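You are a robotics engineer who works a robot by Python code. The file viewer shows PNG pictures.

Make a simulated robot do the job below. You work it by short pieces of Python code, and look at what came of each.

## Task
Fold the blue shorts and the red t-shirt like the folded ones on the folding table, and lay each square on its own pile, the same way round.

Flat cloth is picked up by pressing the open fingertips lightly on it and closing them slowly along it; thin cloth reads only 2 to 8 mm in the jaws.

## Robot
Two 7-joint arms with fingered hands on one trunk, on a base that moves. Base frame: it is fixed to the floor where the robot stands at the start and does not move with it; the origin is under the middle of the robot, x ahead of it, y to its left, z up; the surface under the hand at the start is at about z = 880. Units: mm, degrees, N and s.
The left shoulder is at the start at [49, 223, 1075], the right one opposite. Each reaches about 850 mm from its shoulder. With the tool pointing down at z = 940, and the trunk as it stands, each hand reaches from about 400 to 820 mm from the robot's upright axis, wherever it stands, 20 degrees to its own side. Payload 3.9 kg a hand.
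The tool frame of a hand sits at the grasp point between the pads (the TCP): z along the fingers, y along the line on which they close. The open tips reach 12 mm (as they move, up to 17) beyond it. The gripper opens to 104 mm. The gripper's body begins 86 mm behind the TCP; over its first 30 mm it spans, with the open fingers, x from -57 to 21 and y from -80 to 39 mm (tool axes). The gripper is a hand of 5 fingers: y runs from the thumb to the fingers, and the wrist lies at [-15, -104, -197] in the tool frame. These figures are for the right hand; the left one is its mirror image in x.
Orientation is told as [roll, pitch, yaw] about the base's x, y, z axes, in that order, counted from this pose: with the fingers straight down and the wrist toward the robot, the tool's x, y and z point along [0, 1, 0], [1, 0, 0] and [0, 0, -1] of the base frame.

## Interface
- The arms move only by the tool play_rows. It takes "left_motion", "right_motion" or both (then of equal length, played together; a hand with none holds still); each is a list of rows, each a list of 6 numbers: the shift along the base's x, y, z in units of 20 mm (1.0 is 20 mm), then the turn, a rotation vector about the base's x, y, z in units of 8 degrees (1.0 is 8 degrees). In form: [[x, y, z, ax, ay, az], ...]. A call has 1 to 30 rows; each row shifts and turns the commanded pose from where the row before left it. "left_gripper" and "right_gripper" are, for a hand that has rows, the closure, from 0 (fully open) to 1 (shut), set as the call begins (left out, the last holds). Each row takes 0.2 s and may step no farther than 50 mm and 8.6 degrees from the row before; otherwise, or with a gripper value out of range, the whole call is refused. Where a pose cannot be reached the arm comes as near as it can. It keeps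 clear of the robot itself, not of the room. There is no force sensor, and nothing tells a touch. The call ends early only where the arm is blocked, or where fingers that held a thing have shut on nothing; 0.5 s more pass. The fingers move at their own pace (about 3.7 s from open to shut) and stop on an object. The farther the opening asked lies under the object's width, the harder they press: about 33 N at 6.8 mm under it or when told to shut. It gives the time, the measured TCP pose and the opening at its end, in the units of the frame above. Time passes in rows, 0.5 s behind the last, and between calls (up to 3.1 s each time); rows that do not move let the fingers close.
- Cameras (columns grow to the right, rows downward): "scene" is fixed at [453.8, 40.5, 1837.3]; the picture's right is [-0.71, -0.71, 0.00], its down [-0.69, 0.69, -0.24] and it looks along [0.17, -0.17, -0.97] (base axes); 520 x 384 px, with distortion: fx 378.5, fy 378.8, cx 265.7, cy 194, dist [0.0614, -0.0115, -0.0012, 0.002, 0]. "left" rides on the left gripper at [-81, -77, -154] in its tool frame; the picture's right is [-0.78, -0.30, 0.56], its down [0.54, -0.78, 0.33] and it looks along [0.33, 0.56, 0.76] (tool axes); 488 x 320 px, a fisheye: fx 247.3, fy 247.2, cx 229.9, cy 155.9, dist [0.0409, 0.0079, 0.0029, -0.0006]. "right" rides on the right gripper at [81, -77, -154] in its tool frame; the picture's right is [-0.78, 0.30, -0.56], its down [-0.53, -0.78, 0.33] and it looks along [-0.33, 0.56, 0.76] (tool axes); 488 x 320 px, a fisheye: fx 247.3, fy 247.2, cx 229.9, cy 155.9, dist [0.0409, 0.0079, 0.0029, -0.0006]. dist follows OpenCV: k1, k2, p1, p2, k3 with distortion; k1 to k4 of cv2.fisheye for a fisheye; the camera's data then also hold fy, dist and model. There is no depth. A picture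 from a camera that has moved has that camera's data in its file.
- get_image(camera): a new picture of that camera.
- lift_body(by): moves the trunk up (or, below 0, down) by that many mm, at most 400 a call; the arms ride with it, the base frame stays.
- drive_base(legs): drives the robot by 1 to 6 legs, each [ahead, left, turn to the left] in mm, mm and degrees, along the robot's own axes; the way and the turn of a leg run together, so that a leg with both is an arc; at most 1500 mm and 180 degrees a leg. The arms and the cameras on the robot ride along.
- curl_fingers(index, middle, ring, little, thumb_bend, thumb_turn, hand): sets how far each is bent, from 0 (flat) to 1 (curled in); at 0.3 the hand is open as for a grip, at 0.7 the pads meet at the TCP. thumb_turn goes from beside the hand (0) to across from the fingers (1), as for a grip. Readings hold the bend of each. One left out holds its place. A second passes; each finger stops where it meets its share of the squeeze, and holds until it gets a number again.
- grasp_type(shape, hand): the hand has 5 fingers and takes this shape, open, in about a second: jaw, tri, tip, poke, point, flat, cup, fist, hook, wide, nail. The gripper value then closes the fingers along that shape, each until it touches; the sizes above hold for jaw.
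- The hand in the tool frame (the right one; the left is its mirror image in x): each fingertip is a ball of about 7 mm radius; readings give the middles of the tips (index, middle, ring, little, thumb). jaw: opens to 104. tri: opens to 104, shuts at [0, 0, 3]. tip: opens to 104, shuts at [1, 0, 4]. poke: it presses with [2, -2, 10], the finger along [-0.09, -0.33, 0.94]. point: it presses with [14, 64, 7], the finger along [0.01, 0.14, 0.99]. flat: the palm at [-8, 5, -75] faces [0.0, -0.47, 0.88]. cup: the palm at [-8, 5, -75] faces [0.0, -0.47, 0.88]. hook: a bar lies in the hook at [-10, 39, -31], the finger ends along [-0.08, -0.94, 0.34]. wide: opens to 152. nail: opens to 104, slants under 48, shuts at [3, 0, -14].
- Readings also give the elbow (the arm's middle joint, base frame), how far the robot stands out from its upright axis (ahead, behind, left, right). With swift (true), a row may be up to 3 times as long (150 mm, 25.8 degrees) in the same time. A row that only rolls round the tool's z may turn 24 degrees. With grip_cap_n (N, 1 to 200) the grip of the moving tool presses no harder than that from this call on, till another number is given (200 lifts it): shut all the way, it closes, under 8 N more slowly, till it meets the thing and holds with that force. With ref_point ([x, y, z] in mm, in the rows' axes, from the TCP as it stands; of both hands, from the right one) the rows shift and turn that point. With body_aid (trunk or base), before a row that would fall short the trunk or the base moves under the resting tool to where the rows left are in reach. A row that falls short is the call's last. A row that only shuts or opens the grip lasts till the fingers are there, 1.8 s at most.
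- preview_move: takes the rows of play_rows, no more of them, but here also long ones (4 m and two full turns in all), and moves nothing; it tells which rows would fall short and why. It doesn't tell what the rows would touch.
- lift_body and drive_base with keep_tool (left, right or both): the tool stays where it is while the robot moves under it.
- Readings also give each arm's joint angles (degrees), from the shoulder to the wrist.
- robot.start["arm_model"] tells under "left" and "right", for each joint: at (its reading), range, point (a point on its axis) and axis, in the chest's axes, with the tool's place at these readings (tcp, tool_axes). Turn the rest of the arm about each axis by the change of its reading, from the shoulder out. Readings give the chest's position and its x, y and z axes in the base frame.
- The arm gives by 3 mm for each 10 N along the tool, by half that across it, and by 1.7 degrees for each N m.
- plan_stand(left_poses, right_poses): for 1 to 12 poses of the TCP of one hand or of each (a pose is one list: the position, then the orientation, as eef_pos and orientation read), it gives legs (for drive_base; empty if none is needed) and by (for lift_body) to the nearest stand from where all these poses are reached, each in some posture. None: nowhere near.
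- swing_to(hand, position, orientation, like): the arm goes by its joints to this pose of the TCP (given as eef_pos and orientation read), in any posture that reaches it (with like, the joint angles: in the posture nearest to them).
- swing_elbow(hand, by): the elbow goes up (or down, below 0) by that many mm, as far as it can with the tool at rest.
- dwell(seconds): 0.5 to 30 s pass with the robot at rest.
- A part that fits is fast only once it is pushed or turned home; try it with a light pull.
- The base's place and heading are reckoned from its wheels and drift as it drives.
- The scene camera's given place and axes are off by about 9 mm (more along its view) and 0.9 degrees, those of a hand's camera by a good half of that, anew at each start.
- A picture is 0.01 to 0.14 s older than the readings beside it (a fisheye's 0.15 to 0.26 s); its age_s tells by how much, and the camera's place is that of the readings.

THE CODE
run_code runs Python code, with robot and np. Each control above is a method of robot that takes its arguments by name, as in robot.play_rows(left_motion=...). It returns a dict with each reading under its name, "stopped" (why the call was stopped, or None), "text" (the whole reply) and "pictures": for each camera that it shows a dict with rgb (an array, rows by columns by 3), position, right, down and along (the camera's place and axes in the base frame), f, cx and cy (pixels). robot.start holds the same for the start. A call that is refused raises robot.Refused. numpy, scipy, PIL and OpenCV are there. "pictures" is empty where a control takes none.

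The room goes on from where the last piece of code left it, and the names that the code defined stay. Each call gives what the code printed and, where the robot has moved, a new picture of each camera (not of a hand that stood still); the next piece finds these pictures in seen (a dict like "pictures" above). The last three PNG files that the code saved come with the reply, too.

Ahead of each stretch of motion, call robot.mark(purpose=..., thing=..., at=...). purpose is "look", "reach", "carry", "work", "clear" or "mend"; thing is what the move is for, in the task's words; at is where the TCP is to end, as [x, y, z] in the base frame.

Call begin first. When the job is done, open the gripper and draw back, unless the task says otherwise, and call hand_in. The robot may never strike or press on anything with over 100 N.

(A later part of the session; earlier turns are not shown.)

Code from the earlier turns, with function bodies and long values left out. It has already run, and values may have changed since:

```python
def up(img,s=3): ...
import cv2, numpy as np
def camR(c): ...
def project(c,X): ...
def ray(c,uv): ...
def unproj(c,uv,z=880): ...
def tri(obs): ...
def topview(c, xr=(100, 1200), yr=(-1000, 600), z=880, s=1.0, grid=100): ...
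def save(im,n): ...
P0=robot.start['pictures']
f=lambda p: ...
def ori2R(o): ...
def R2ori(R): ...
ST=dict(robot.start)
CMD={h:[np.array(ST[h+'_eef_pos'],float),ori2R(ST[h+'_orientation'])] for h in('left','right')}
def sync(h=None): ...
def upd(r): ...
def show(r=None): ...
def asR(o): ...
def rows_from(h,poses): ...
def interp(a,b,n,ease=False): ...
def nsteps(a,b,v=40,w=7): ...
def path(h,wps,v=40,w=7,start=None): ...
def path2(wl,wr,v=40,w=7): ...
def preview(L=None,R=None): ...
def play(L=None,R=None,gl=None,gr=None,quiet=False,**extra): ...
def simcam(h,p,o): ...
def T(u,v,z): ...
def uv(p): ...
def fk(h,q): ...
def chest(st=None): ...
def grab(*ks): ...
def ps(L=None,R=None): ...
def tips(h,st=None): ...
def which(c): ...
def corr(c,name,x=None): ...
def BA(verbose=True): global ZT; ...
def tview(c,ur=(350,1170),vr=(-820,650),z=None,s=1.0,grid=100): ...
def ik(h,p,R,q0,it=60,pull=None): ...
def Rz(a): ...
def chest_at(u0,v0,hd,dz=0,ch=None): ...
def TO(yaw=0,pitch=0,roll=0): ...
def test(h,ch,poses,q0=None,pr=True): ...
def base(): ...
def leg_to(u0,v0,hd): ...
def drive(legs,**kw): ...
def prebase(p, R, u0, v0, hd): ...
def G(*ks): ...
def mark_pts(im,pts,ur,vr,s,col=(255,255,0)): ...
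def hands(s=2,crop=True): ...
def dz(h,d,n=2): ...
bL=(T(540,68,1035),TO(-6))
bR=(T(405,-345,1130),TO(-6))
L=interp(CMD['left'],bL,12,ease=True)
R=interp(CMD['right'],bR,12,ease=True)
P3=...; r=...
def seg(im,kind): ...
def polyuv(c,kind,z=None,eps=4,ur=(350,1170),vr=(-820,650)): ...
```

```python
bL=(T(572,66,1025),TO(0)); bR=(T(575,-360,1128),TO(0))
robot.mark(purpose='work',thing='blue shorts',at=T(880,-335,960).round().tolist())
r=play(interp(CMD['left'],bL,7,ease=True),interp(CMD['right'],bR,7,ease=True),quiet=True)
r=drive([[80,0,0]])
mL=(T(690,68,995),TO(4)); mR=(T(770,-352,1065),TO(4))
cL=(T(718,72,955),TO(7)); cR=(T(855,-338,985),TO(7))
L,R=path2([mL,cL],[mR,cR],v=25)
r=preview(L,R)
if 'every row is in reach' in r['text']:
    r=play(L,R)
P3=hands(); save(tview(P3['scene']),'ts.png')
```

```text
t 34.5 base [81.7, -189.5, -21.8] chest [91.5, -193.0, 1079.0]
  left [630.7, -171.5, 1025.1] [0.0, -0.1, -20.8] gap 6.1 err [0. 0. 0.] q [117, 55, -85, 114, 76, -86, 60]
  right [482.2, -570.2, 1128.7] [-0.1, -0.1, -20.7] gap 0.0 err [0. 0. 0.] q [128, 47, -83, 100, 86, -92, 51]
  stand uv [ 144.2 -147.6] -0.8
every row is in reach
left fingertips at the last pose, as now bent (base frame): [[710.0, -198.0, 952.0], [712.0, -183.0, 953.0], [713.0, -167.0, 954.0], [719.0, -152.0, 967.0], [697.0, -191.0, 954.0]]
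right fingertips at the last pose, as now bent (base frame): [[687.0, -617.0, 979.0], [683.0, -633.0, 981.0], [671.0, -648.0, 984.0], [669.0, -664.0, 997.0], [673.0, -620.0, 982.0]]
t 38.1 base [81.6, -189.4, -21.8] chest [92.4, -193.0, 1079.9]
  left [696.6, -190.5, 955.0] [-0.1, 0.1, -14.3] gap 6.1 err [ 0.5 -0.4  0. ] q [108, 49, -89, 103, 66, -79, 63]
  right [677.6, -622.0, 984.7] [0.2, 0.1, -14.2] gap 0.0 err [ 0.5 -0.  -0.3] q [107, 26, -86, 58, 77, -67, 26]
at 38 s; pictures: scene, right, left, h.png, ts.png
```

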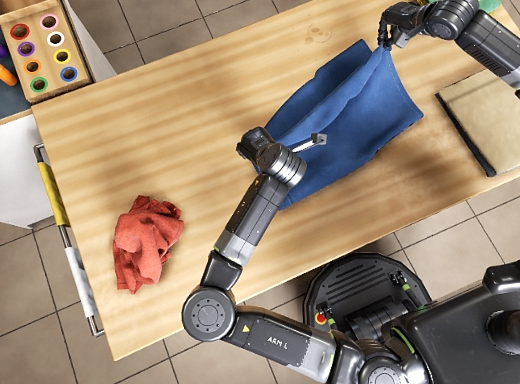

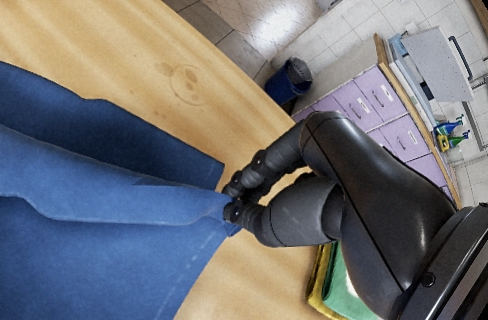

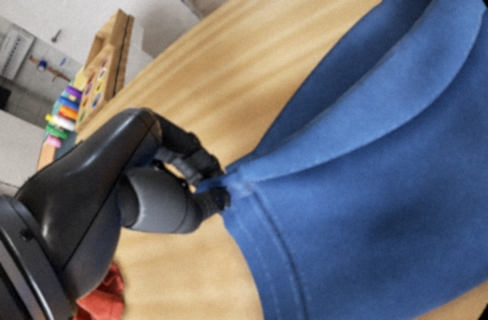

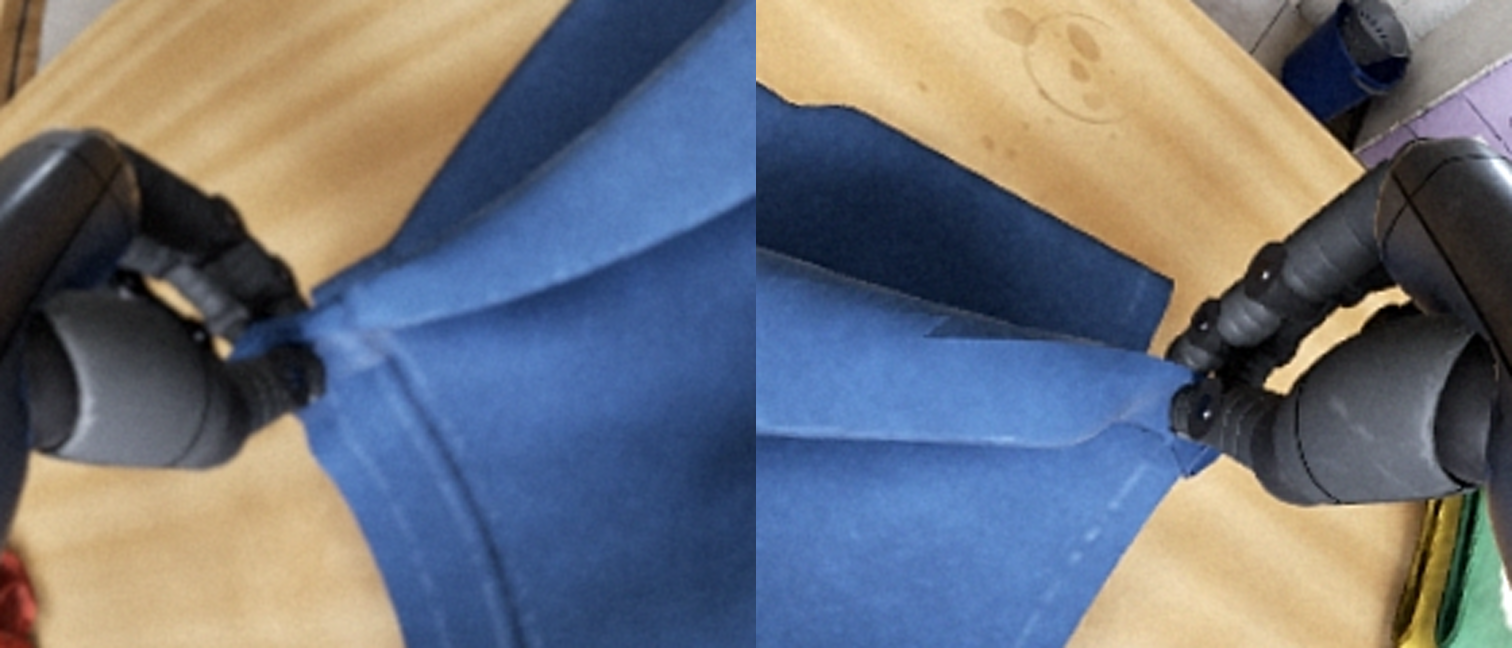

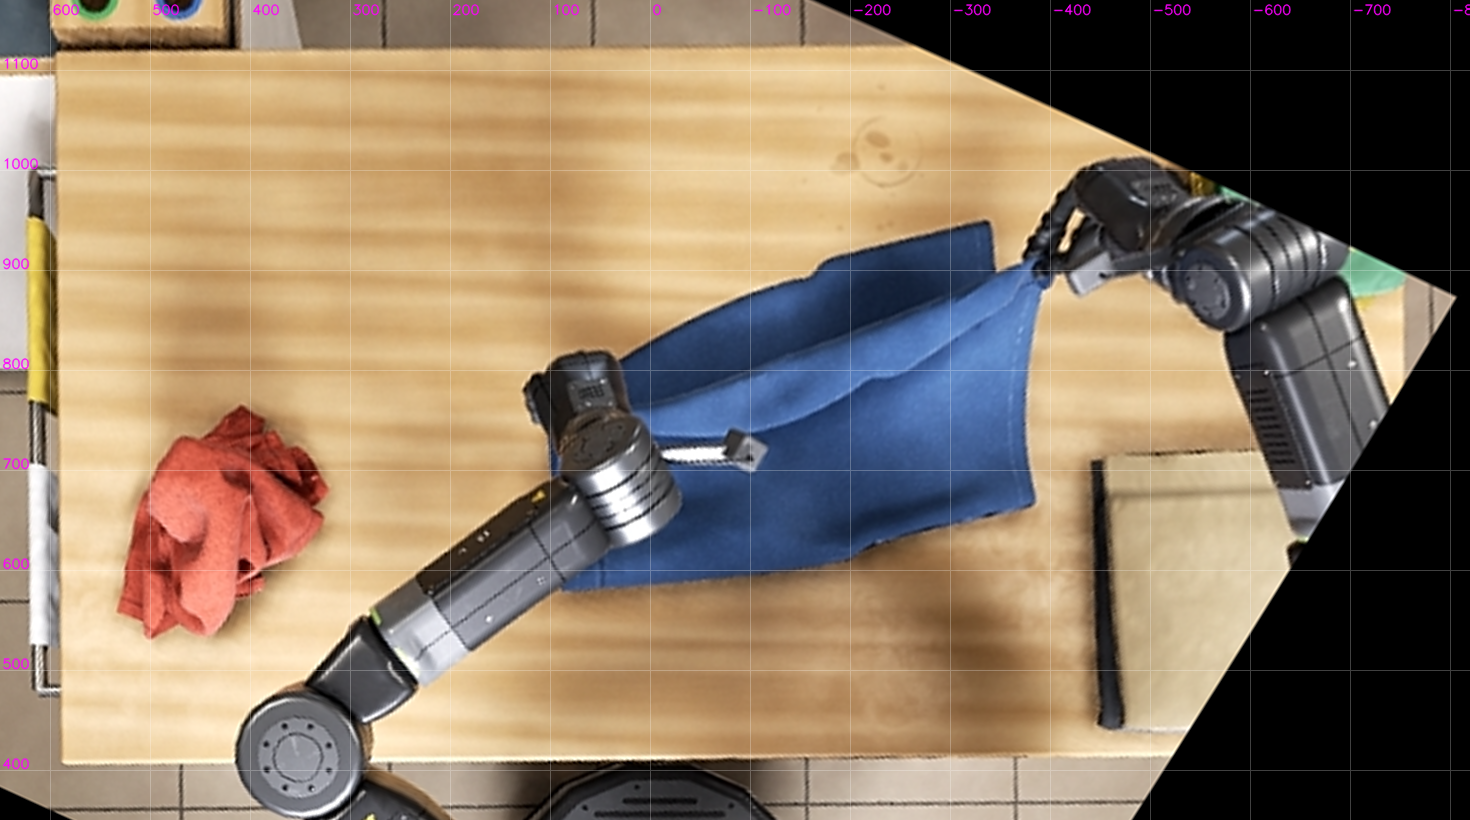

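```python
dL=(T(745,76,906),TO(7)); dR=(T(904,-329,906),TO(9))
mL=(T(736,75,930),TO(7)); mR=(T(888,-332,940),TO(8))
L,R=path2([mL,dL],[mR,dR],v=16)
r=preview(L,R)
if 'every row is in reach' in r['text']:
    robot.mark(purpose='work',thing='blue shorts',at=dR[0].round().tolist())
    r=play(L,R)
    P3=G(); save(tview(P3['scene']),'ts0.png')
    robot.mark(purpose='clear',thing='blue shorts',at=(dR[0]+[0,0,10]).round().tolist())
    r=play(dz('left',4,8),dz('right',4,8),gl=0.25,gr=0.25)
P3=hands(); save(tview(P3['scene']),'ts.png')
```

```text
every row is in reach
left fingertips at the last pose, as now bent (base frame): [[737.0, -204.0, 903.0], [738.0, -189.0, 904.0], [740.0, -173.0, 905.0], [746.0, -158.0, 918.0], [724.0, -197.0, 905.0]]
right fingertips at the last pose, as now bent (base frame): [[735.0, -626.0, 900.0], [732.0, -642.0, 902.0], [720.0, -658.0, 905.0], [719.0, -674.0, 918.0], [721.0, -630.0, 903.0]]
t 40.0 base [81.6, -189.4, -21.8] chest [92.6, -192.8, 1079.7]
  left [723.6, -196.3, 905.9] [-0.1, 0.1, -14.2] gap 6.1 err [ 0.8 -0.3 -0.1] q [104, 47, -92, 98, 62, -72, 63]
  right [726.5, -630.4, 906.3] [-0.1, 0.3, -12.0] gap 0.0 err [0.4 0.7 0.3] q [100, 15, -86, 36, 80, -58, 12]
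t 43.6 base [81.6, -189.4, -21.8] chest [92.7, -193.1, 1079.6]
  left [723.6, -197.0, 910.0] [-0.1, 0.1, -14.2] gap 77.9 err [ 0.8 -1.   0. ] q [104, 47, -92, 98, 62, -73, 62]
  right [725.9, -632.3, 909.6] [-0.1, 0.3, -12.1] gap 78.3 err [-0.2 -1.2 -0.4] q [100, 16, -86, 36, 80, -58, 12]
at 44 s; pictures: scene, right, left, ts0.png, h.png, ts.png
```

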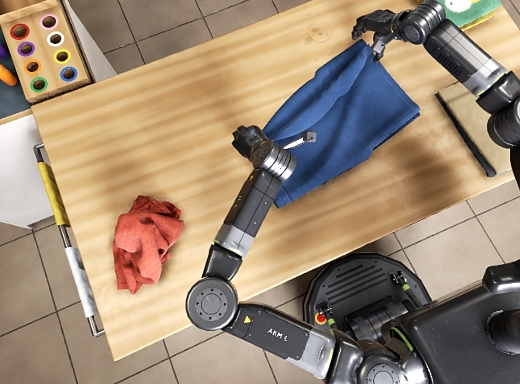

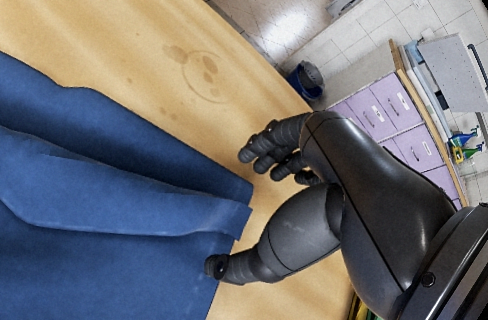

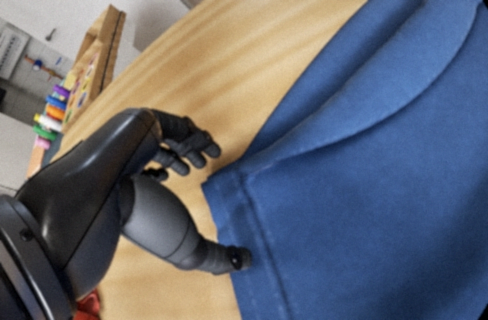

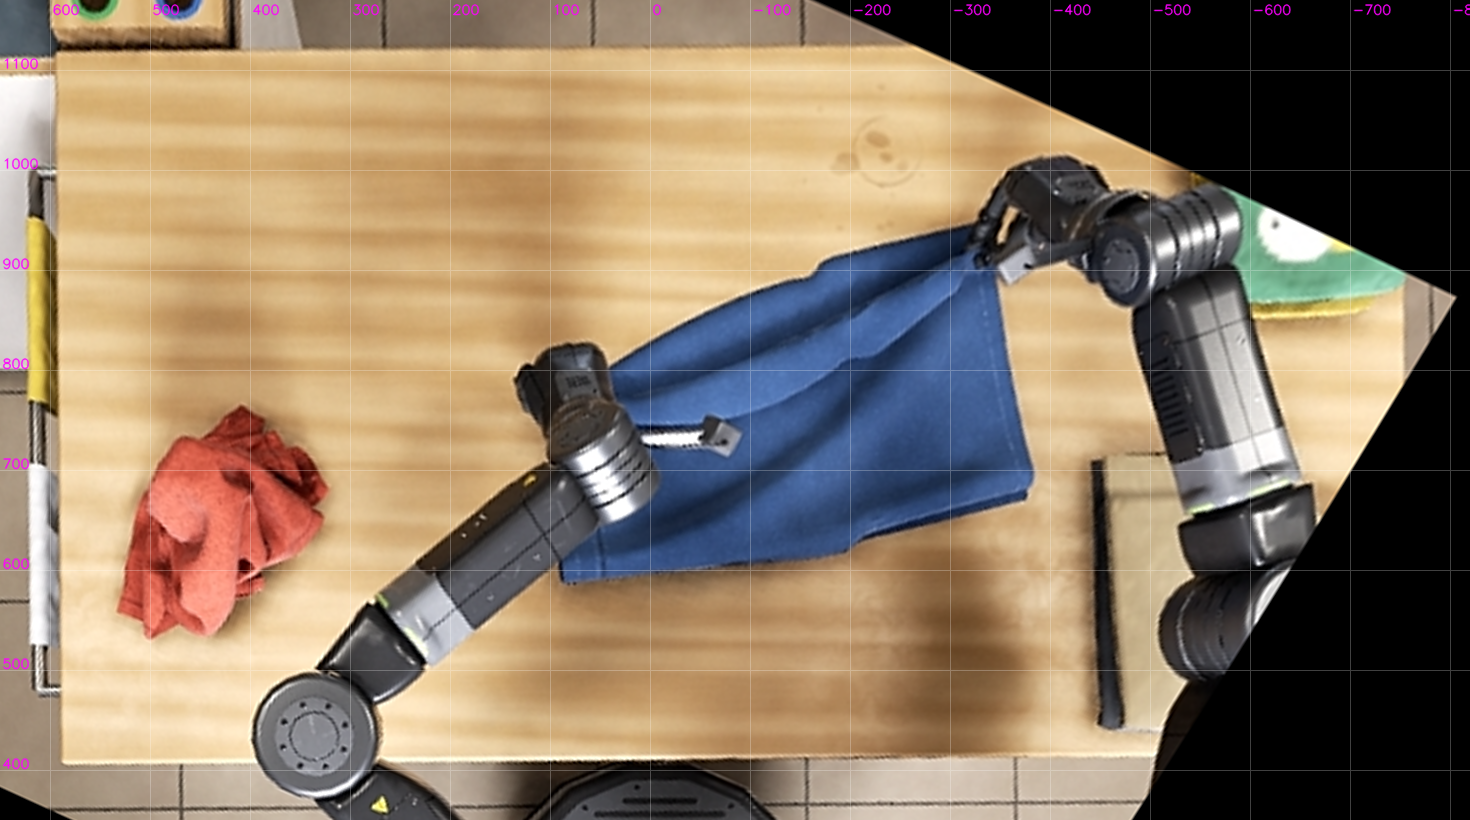

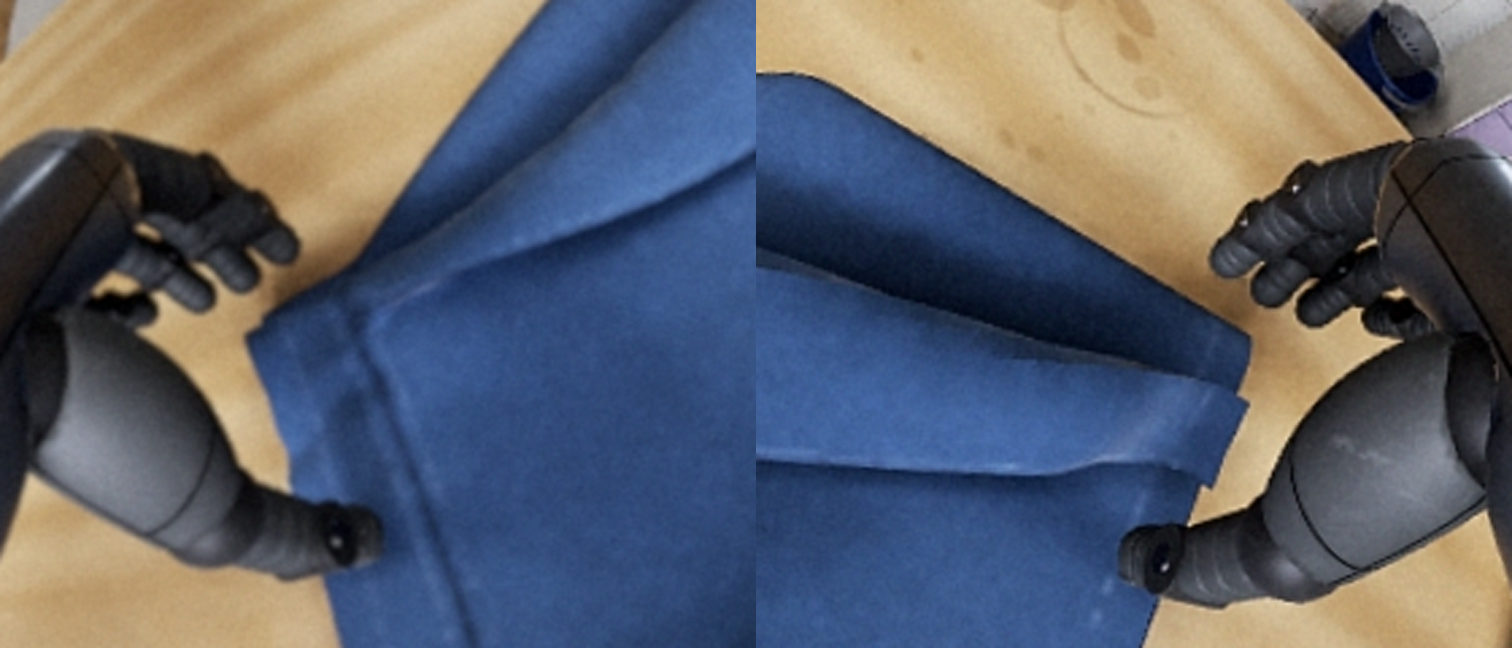

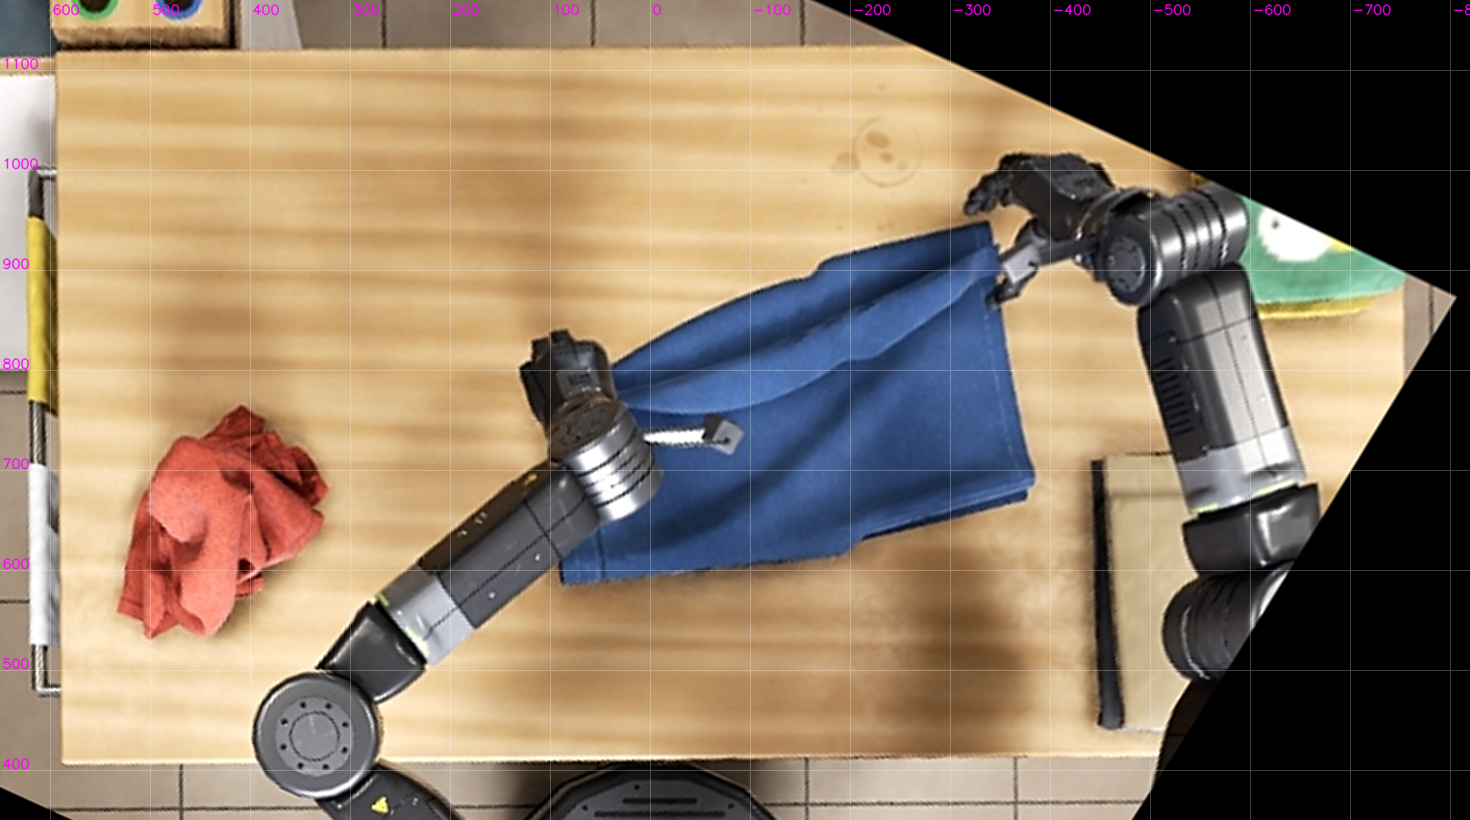

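```python
save(up(P3['right']['rgb'],3),'r.png'); save(up(P3['left']['rgb'],3),'l.png')
ur,vr=(650,1000),(-420,130)
ims=[tview(P3[k],ur,vr,z=895,s=1.35,grid=50) for k in('scene','right','left')]
ims.append(tview(P3['scene'],ur,vr,z=883,s=1.35,grid=50))
save(np.vstack([np.hstack(ims[:2]),np.hstack(ims[2:])]),'t.png')
print(uv(tips('right')[4]),tips('right')[4][2],uv(tips('left')[4]))
```

```text
[ 858.65863315 -337.51455141] 907.5422856207822 [698.91985625  70.16727862]
at 44 s; pictures: r.png, l.png, t.png
```

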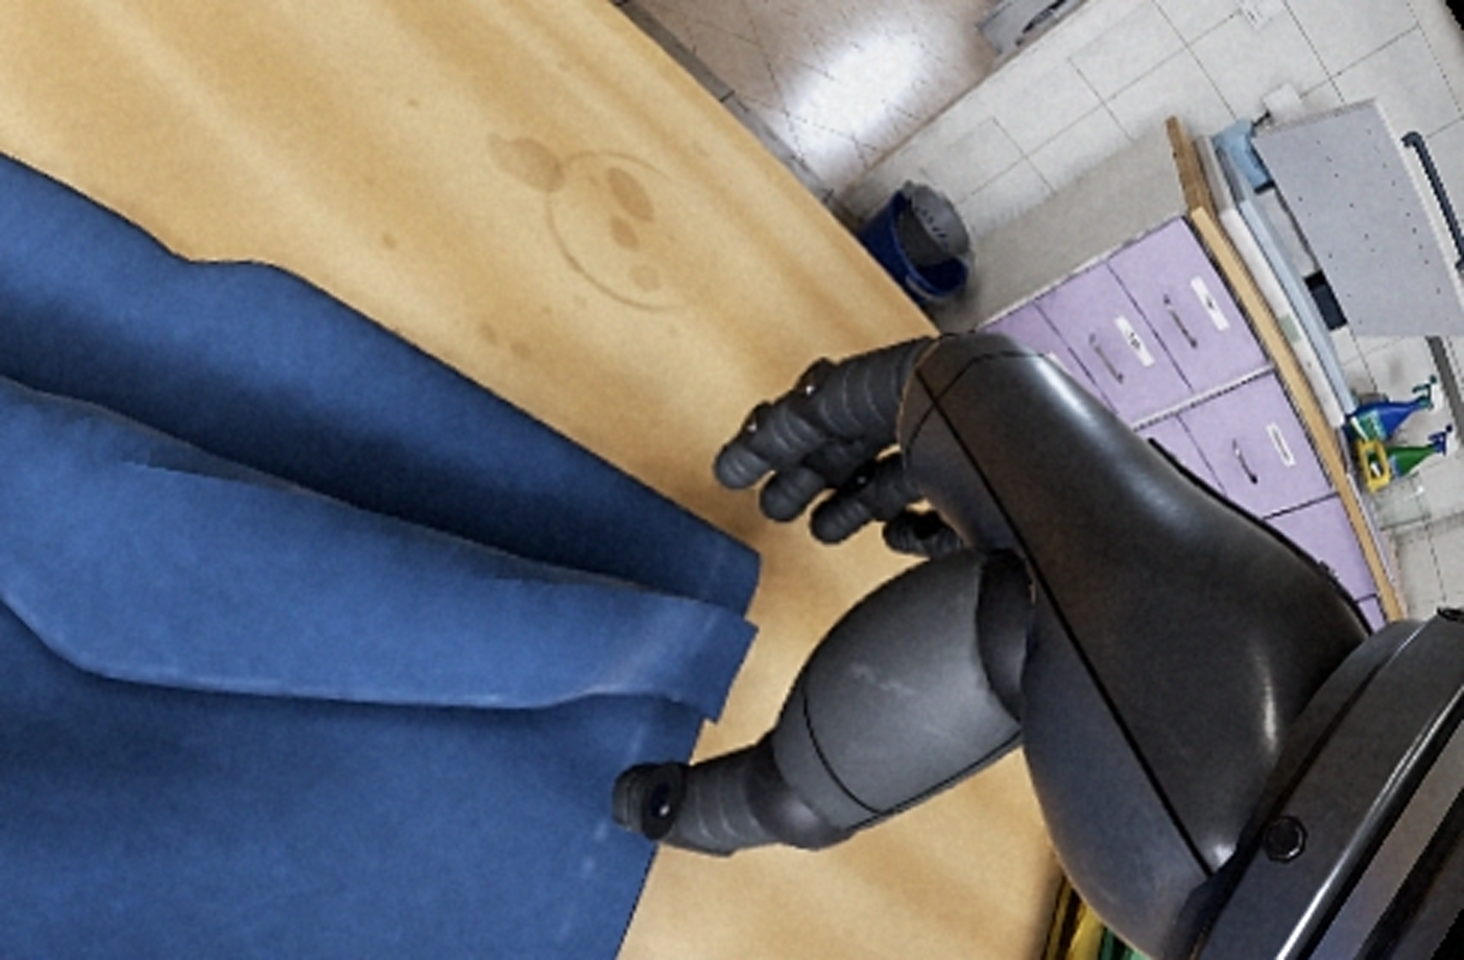

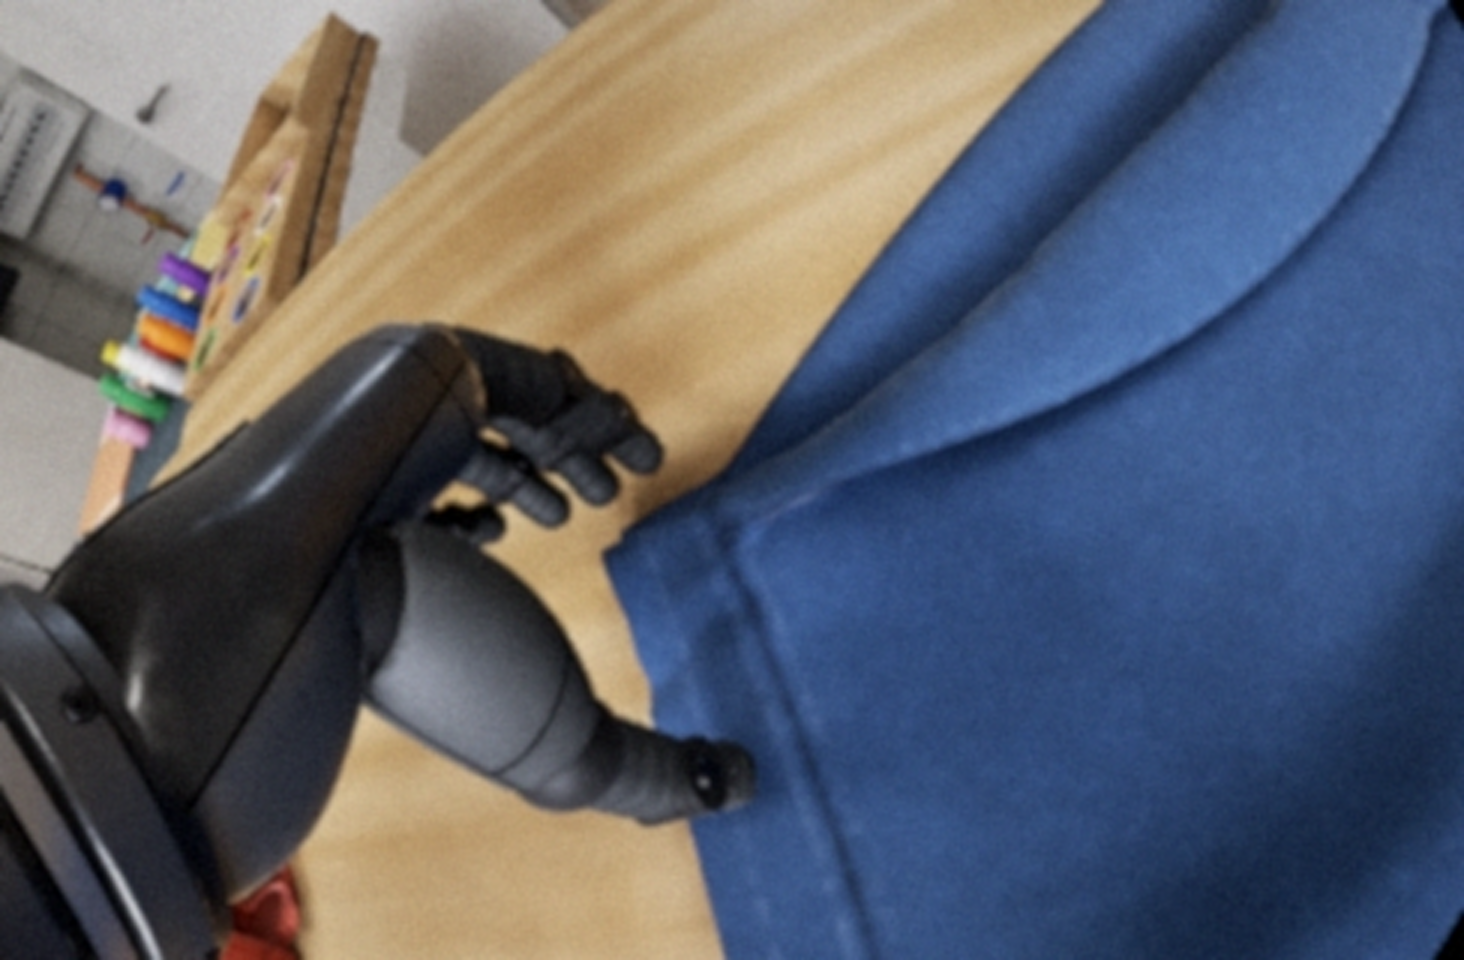

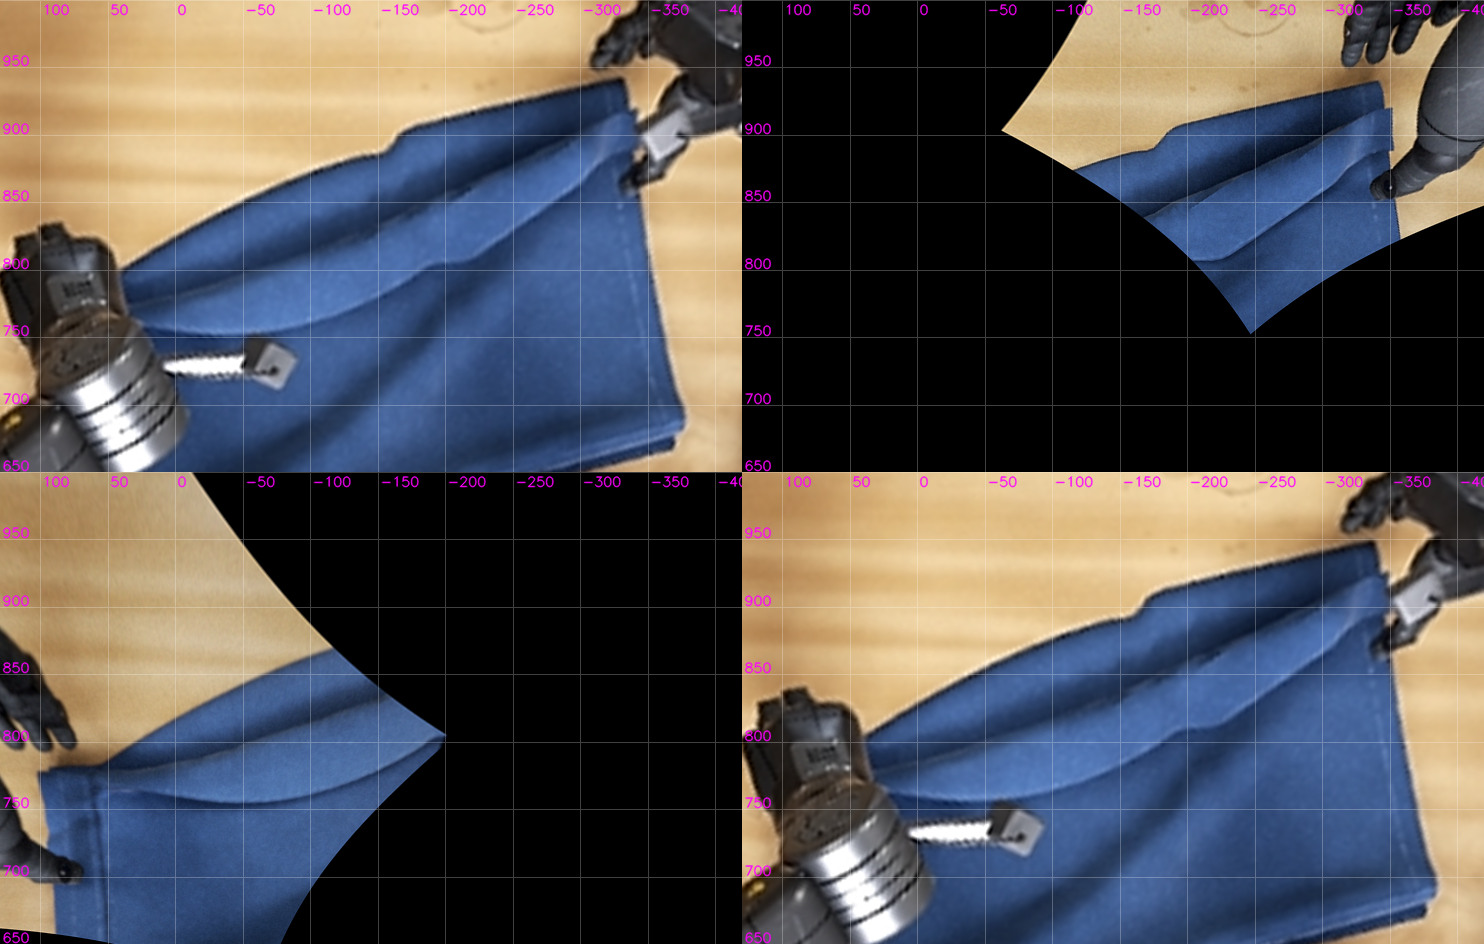

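```python
def by_tip(h,i,p,R,tp=None):
    t=np.array(ST[h+'_fingertips'][i] if tp is None else tp); return (np.asarray(p)-asR(R)@t,asR(R))
RL=TO(14,-20); RR=TO(16,-28)
wl=[by_tip('left',4,T(712,-10,915),TO(11,-12))+(30,),by_tip('left',4,T(728,-78,900),RL)+(25,),by_tip('left',4,T(738,-75,892.5),RL)+(10,),by_tip('left',4,T(822,-48,893),RL)+(12,),by_tip('left',4,T(848,-40,905),RL)+(14,)]
wr=[by_tip('right',4,T(835,-318,915),TO(13,-16)),by_tip('right',4,T(826,-298,900),RR),by_tip('right',4,T(836,-295,892.5),RR),by_tip('right',4,T(912,-268,893),RR),by_tip('right',4,T(934,-260,905),RR)]
L,R=path2(wl,wr); print(len(L))
r=preview(L,R)
if 'every row is in reach' in r['text']:
    robot.mark(purpose='mend',thing='blue shorts',at=wr[-1][0].round().tolist())
    r=play(L,R)
    P3=hands(); save(tview(P3['scene']),'ts.png')
```

```text
19
every row is in reach
left fingertips at the last pose, as now bent (base frame): [[864.0, -359.0, 936.0], [866.0, -342.0, 936.0], [868.0, -325.0, 940.0], [863.0, -310.0, 952.0], [778.0, -342.0, 905.0]]
right fingertips at the last pose, as now bent (base frame): [[861.0, -579.0, 947.0], [860.0, -596.0, 947.0], [857.0, -613.0, 951.0], [850.0, -627.0, 964.0], [779.0, -578.0, 904.0]]
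t 48.6 base [81.6, -189.4, -21.8] chest [93.4, -193.9, 1078.8]
  left [820.4, -347.5, 923.5] [0.0, -19.8, -6.8] gap 77.1 err [-0.2 -0.5 -0.4] q [101, 19, -96, 68, 40, -66, 78]
  right [818.2, -581.5, 928.5] [0.1, -27.7, -4.8] gap 80.2 err [-0.2 -0.8 -0.2] q [96, 13, -90, 38, 70, -25, 21]
at 49 s; pictures: scene, right, left, h.png, ts.png
```

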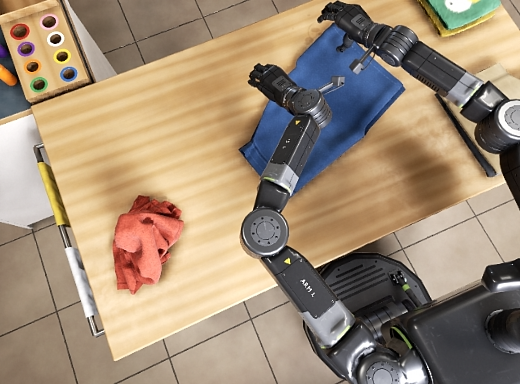

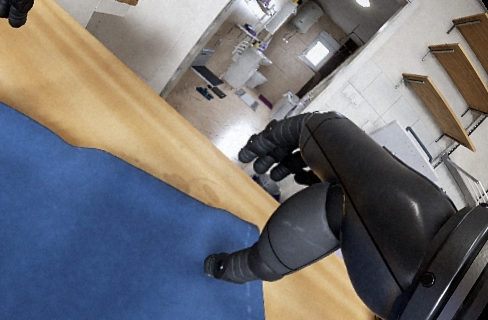

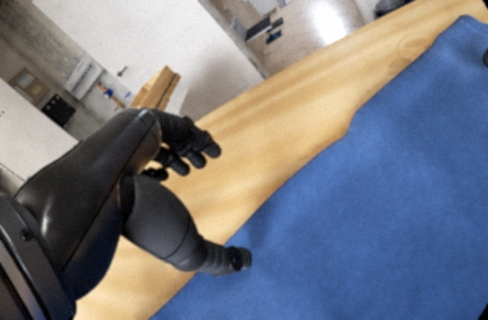

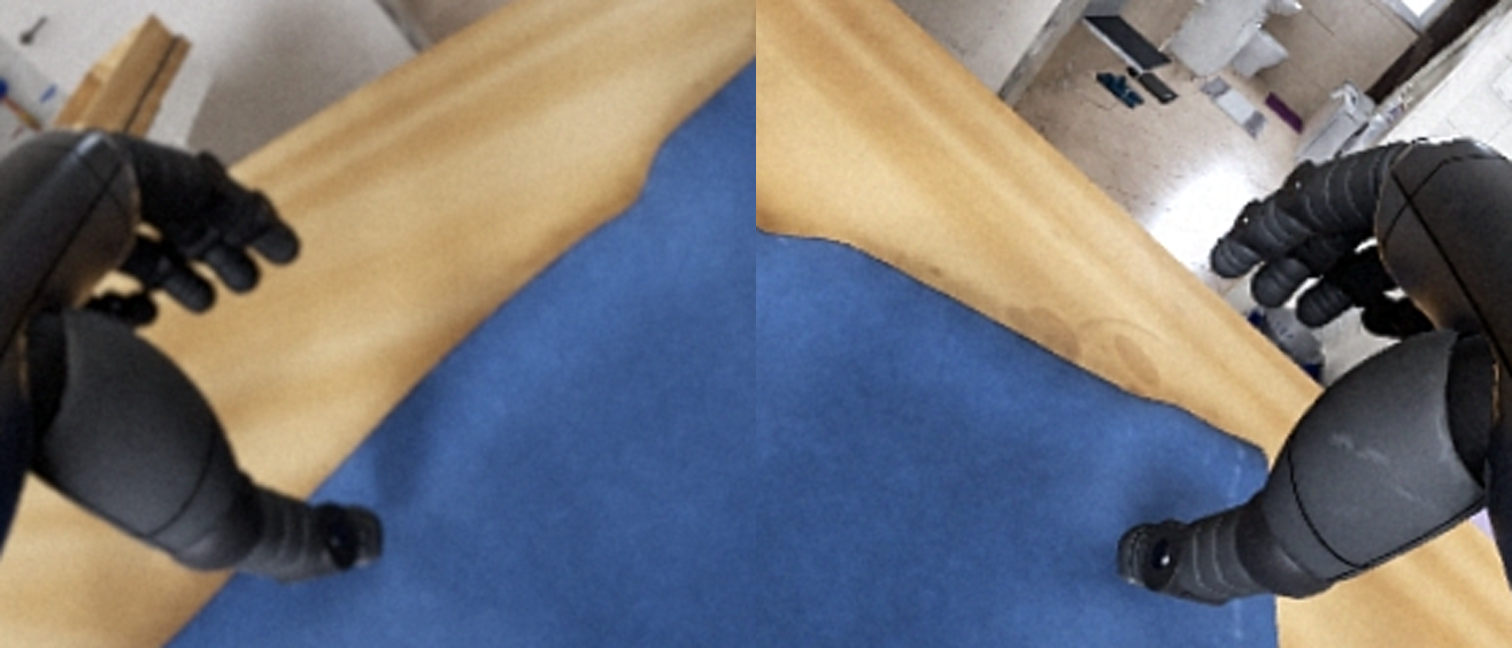

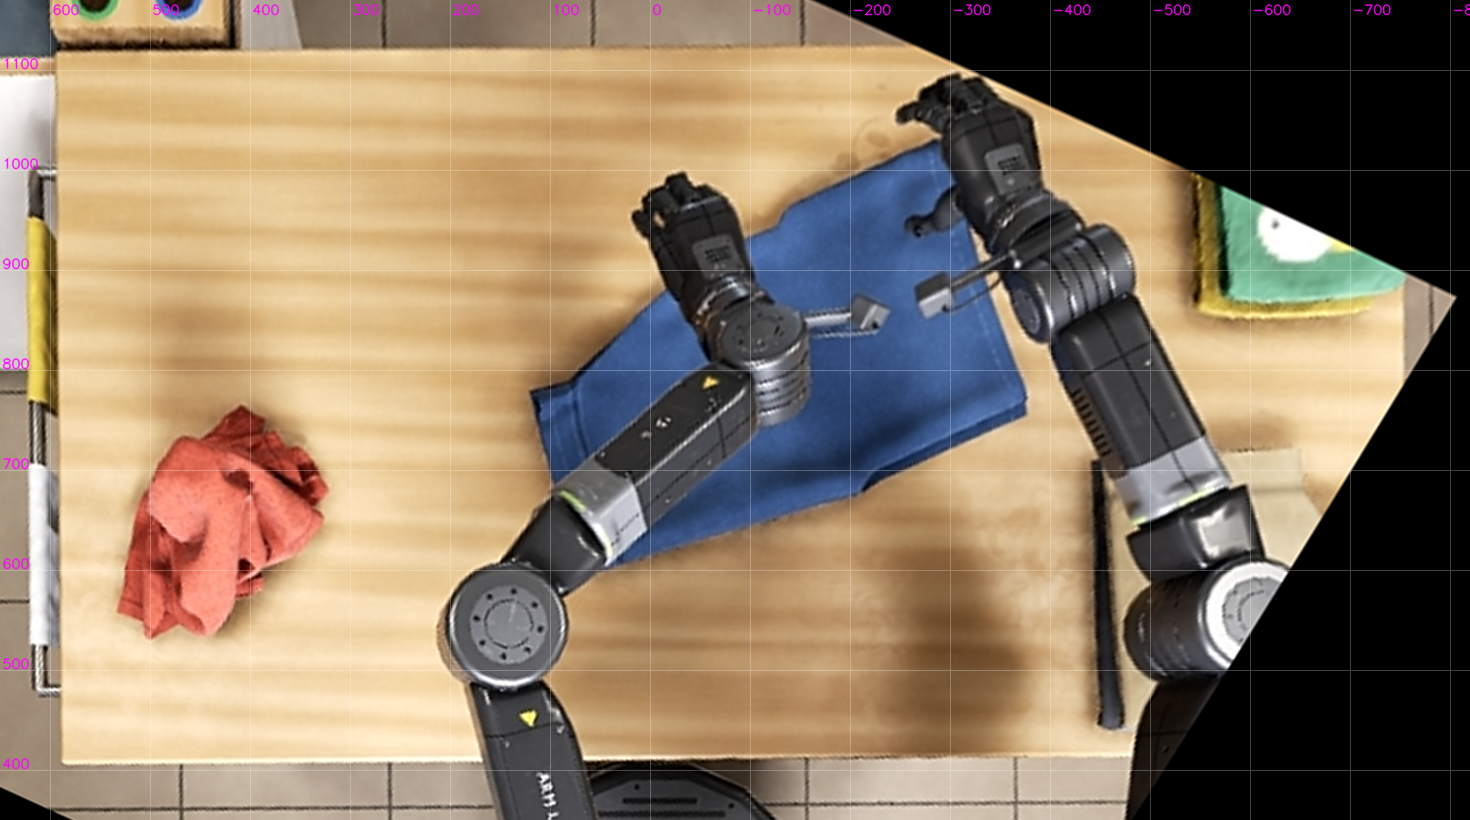

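```python
def fr(O,phi):
    p=np.radians(phi); a=np.array([np.sin(p),-np.cos(p)]); b=np.array([np.cos(p),np.sin(p)]); return lambda x,y:np.array(O)+x*a+y*b
F0=fr((596,59),17.2); A0=F0(45,152); B0=F0(435,92)
phi1=-58; F1=fr((0,0),phi1); A1=np.array([890,15.]); B1=A1+F1(435,92)-F1(45,152)
print(A0,B0,A1,B1)
def rigid(A0,B0,A1,B1,t):
    c=(A0+B0)/2*(1-t)+(A1+B1)/2*t; d0=(B0-A0)/2; d1=(B1-A1)/2
    a0=np.arctan2(d0[1],d0[0]); a1=np.arctan2(d1[1],d1[0]); da=(a1-a0+np.pi)%(2*np.pi)-np.pi
    r=np.linalg.norm(d0)*(1-t)+np.linalg.norm(d1)*t; d=r*np.array([np.cos(a0+da*t),np.sin(a0+da*t)])
    return c-d,c+d
zp=889.5
wl=[by_tip('left',4,T(800,20,930),TO(5,-18))+(40,),by_tip('left',4,T(*A0,912),TO(0,-16))+(35,),by_tip('left',4,T(*A0,zp),TO(0,-16))+(8,)]
wr=[by_tip('right',4,T(870,-290,930),TO(16,-22)),by_tip('right',4,T(*B0,912),TO(16,-16)),by_tip('right',4,T(*B0,zp),TO(16,-16))]
L1,R1=path2(wl,wr)
n=20; L2=[];R2=[]
for i in range(1,n+1):
    t=i/n; t=0.5*t+0.5*(3*t*t-2*t**3); A,B=rigid(A0,B0,A1,B1,t)
    L2.append(by_tip('left',4,T(*A,zp),TO(-5*t,-16-4*t))); R2.append(by_tip('right',4,T(*B,zp),TO(16+14*t,-16+4*t)))
print(len(L1)); r=preview(L1+L2,R1+R2)
if 'every row is in reach' in r['text']:
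    robot.mark(purpose='reach',thing='blue shorts',at=wr[-1][0].round().tolist())
    r=play(L1,R1)
    P3=G(); save(tview(P3['scene']),'ts0.png')
    robot.mark(purpose='work',thing='blue shorts',at=R2[-1][0].round().tolist())
    r=play(L2[:10],R2[:10])
    P3=hands(); save(tview(P3['scene']),'ts.png')
```

```text
[754.50917329  60.96009731] [ 812.51861108 -329.34094692] [890.  15.] [ 527.46608665 -140.78562728]
8
every row is in reach
left fingertips at the last pose, as now bent (base frame): [[913.0, -350.0, 921.0], [920.0, -334.0, 921.0], [927.0, -319.0, 925.0], [928.0, -304.0, 937.0], [837.0, -306.0, 890.0]]
right fingertips at the last pose, as now bent (base frame): [[531.0, -301.0, 907.0], [533.0, -317.0, 907.0], [536.0, -334.0, 911.0], [536.0, -349.0, 925.0], [441.0, -321.0, 889.0]]
t 50.7 base [81.6, -189.4, -21.8] chest [91.0, -192.8, 1080.1]
  left [767.5, -230.1, 908.1] [0.1, -16.0, -21.2] gap 76.4 err [-0.5 -0.2  2.8] q [101, 46, -96, 97, 45, -57, 67]
  right [682.6, -602.2, 907.5] [-0.1, -15.8, -5.1] gap 79.4 err [-1.6  0.1  3.1] q [100, 37, -95, 77, 63, -40, 39]
t 53.3 base [81.6, -189.4, -21.8] chest [91.4, -193.3, 1078.0]
  left [852.0, -250.8, 909.9] [-0.1, -17.4, -23.6] gap 80.2 err [-1.2  0.2  3.1] q [100, 37, -95, 73, 54, -45, 51]
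  right [553.2, -485.3, 905.9] [-0.1, -13.8, 2.0] gap 79.4 err [-0.8 -1.2  3. ] q [102, 47, -95, 116, 49, -55, 60]
at 53 s; pictures: scene, right, left, ts0.png, h.png, ts.png
```

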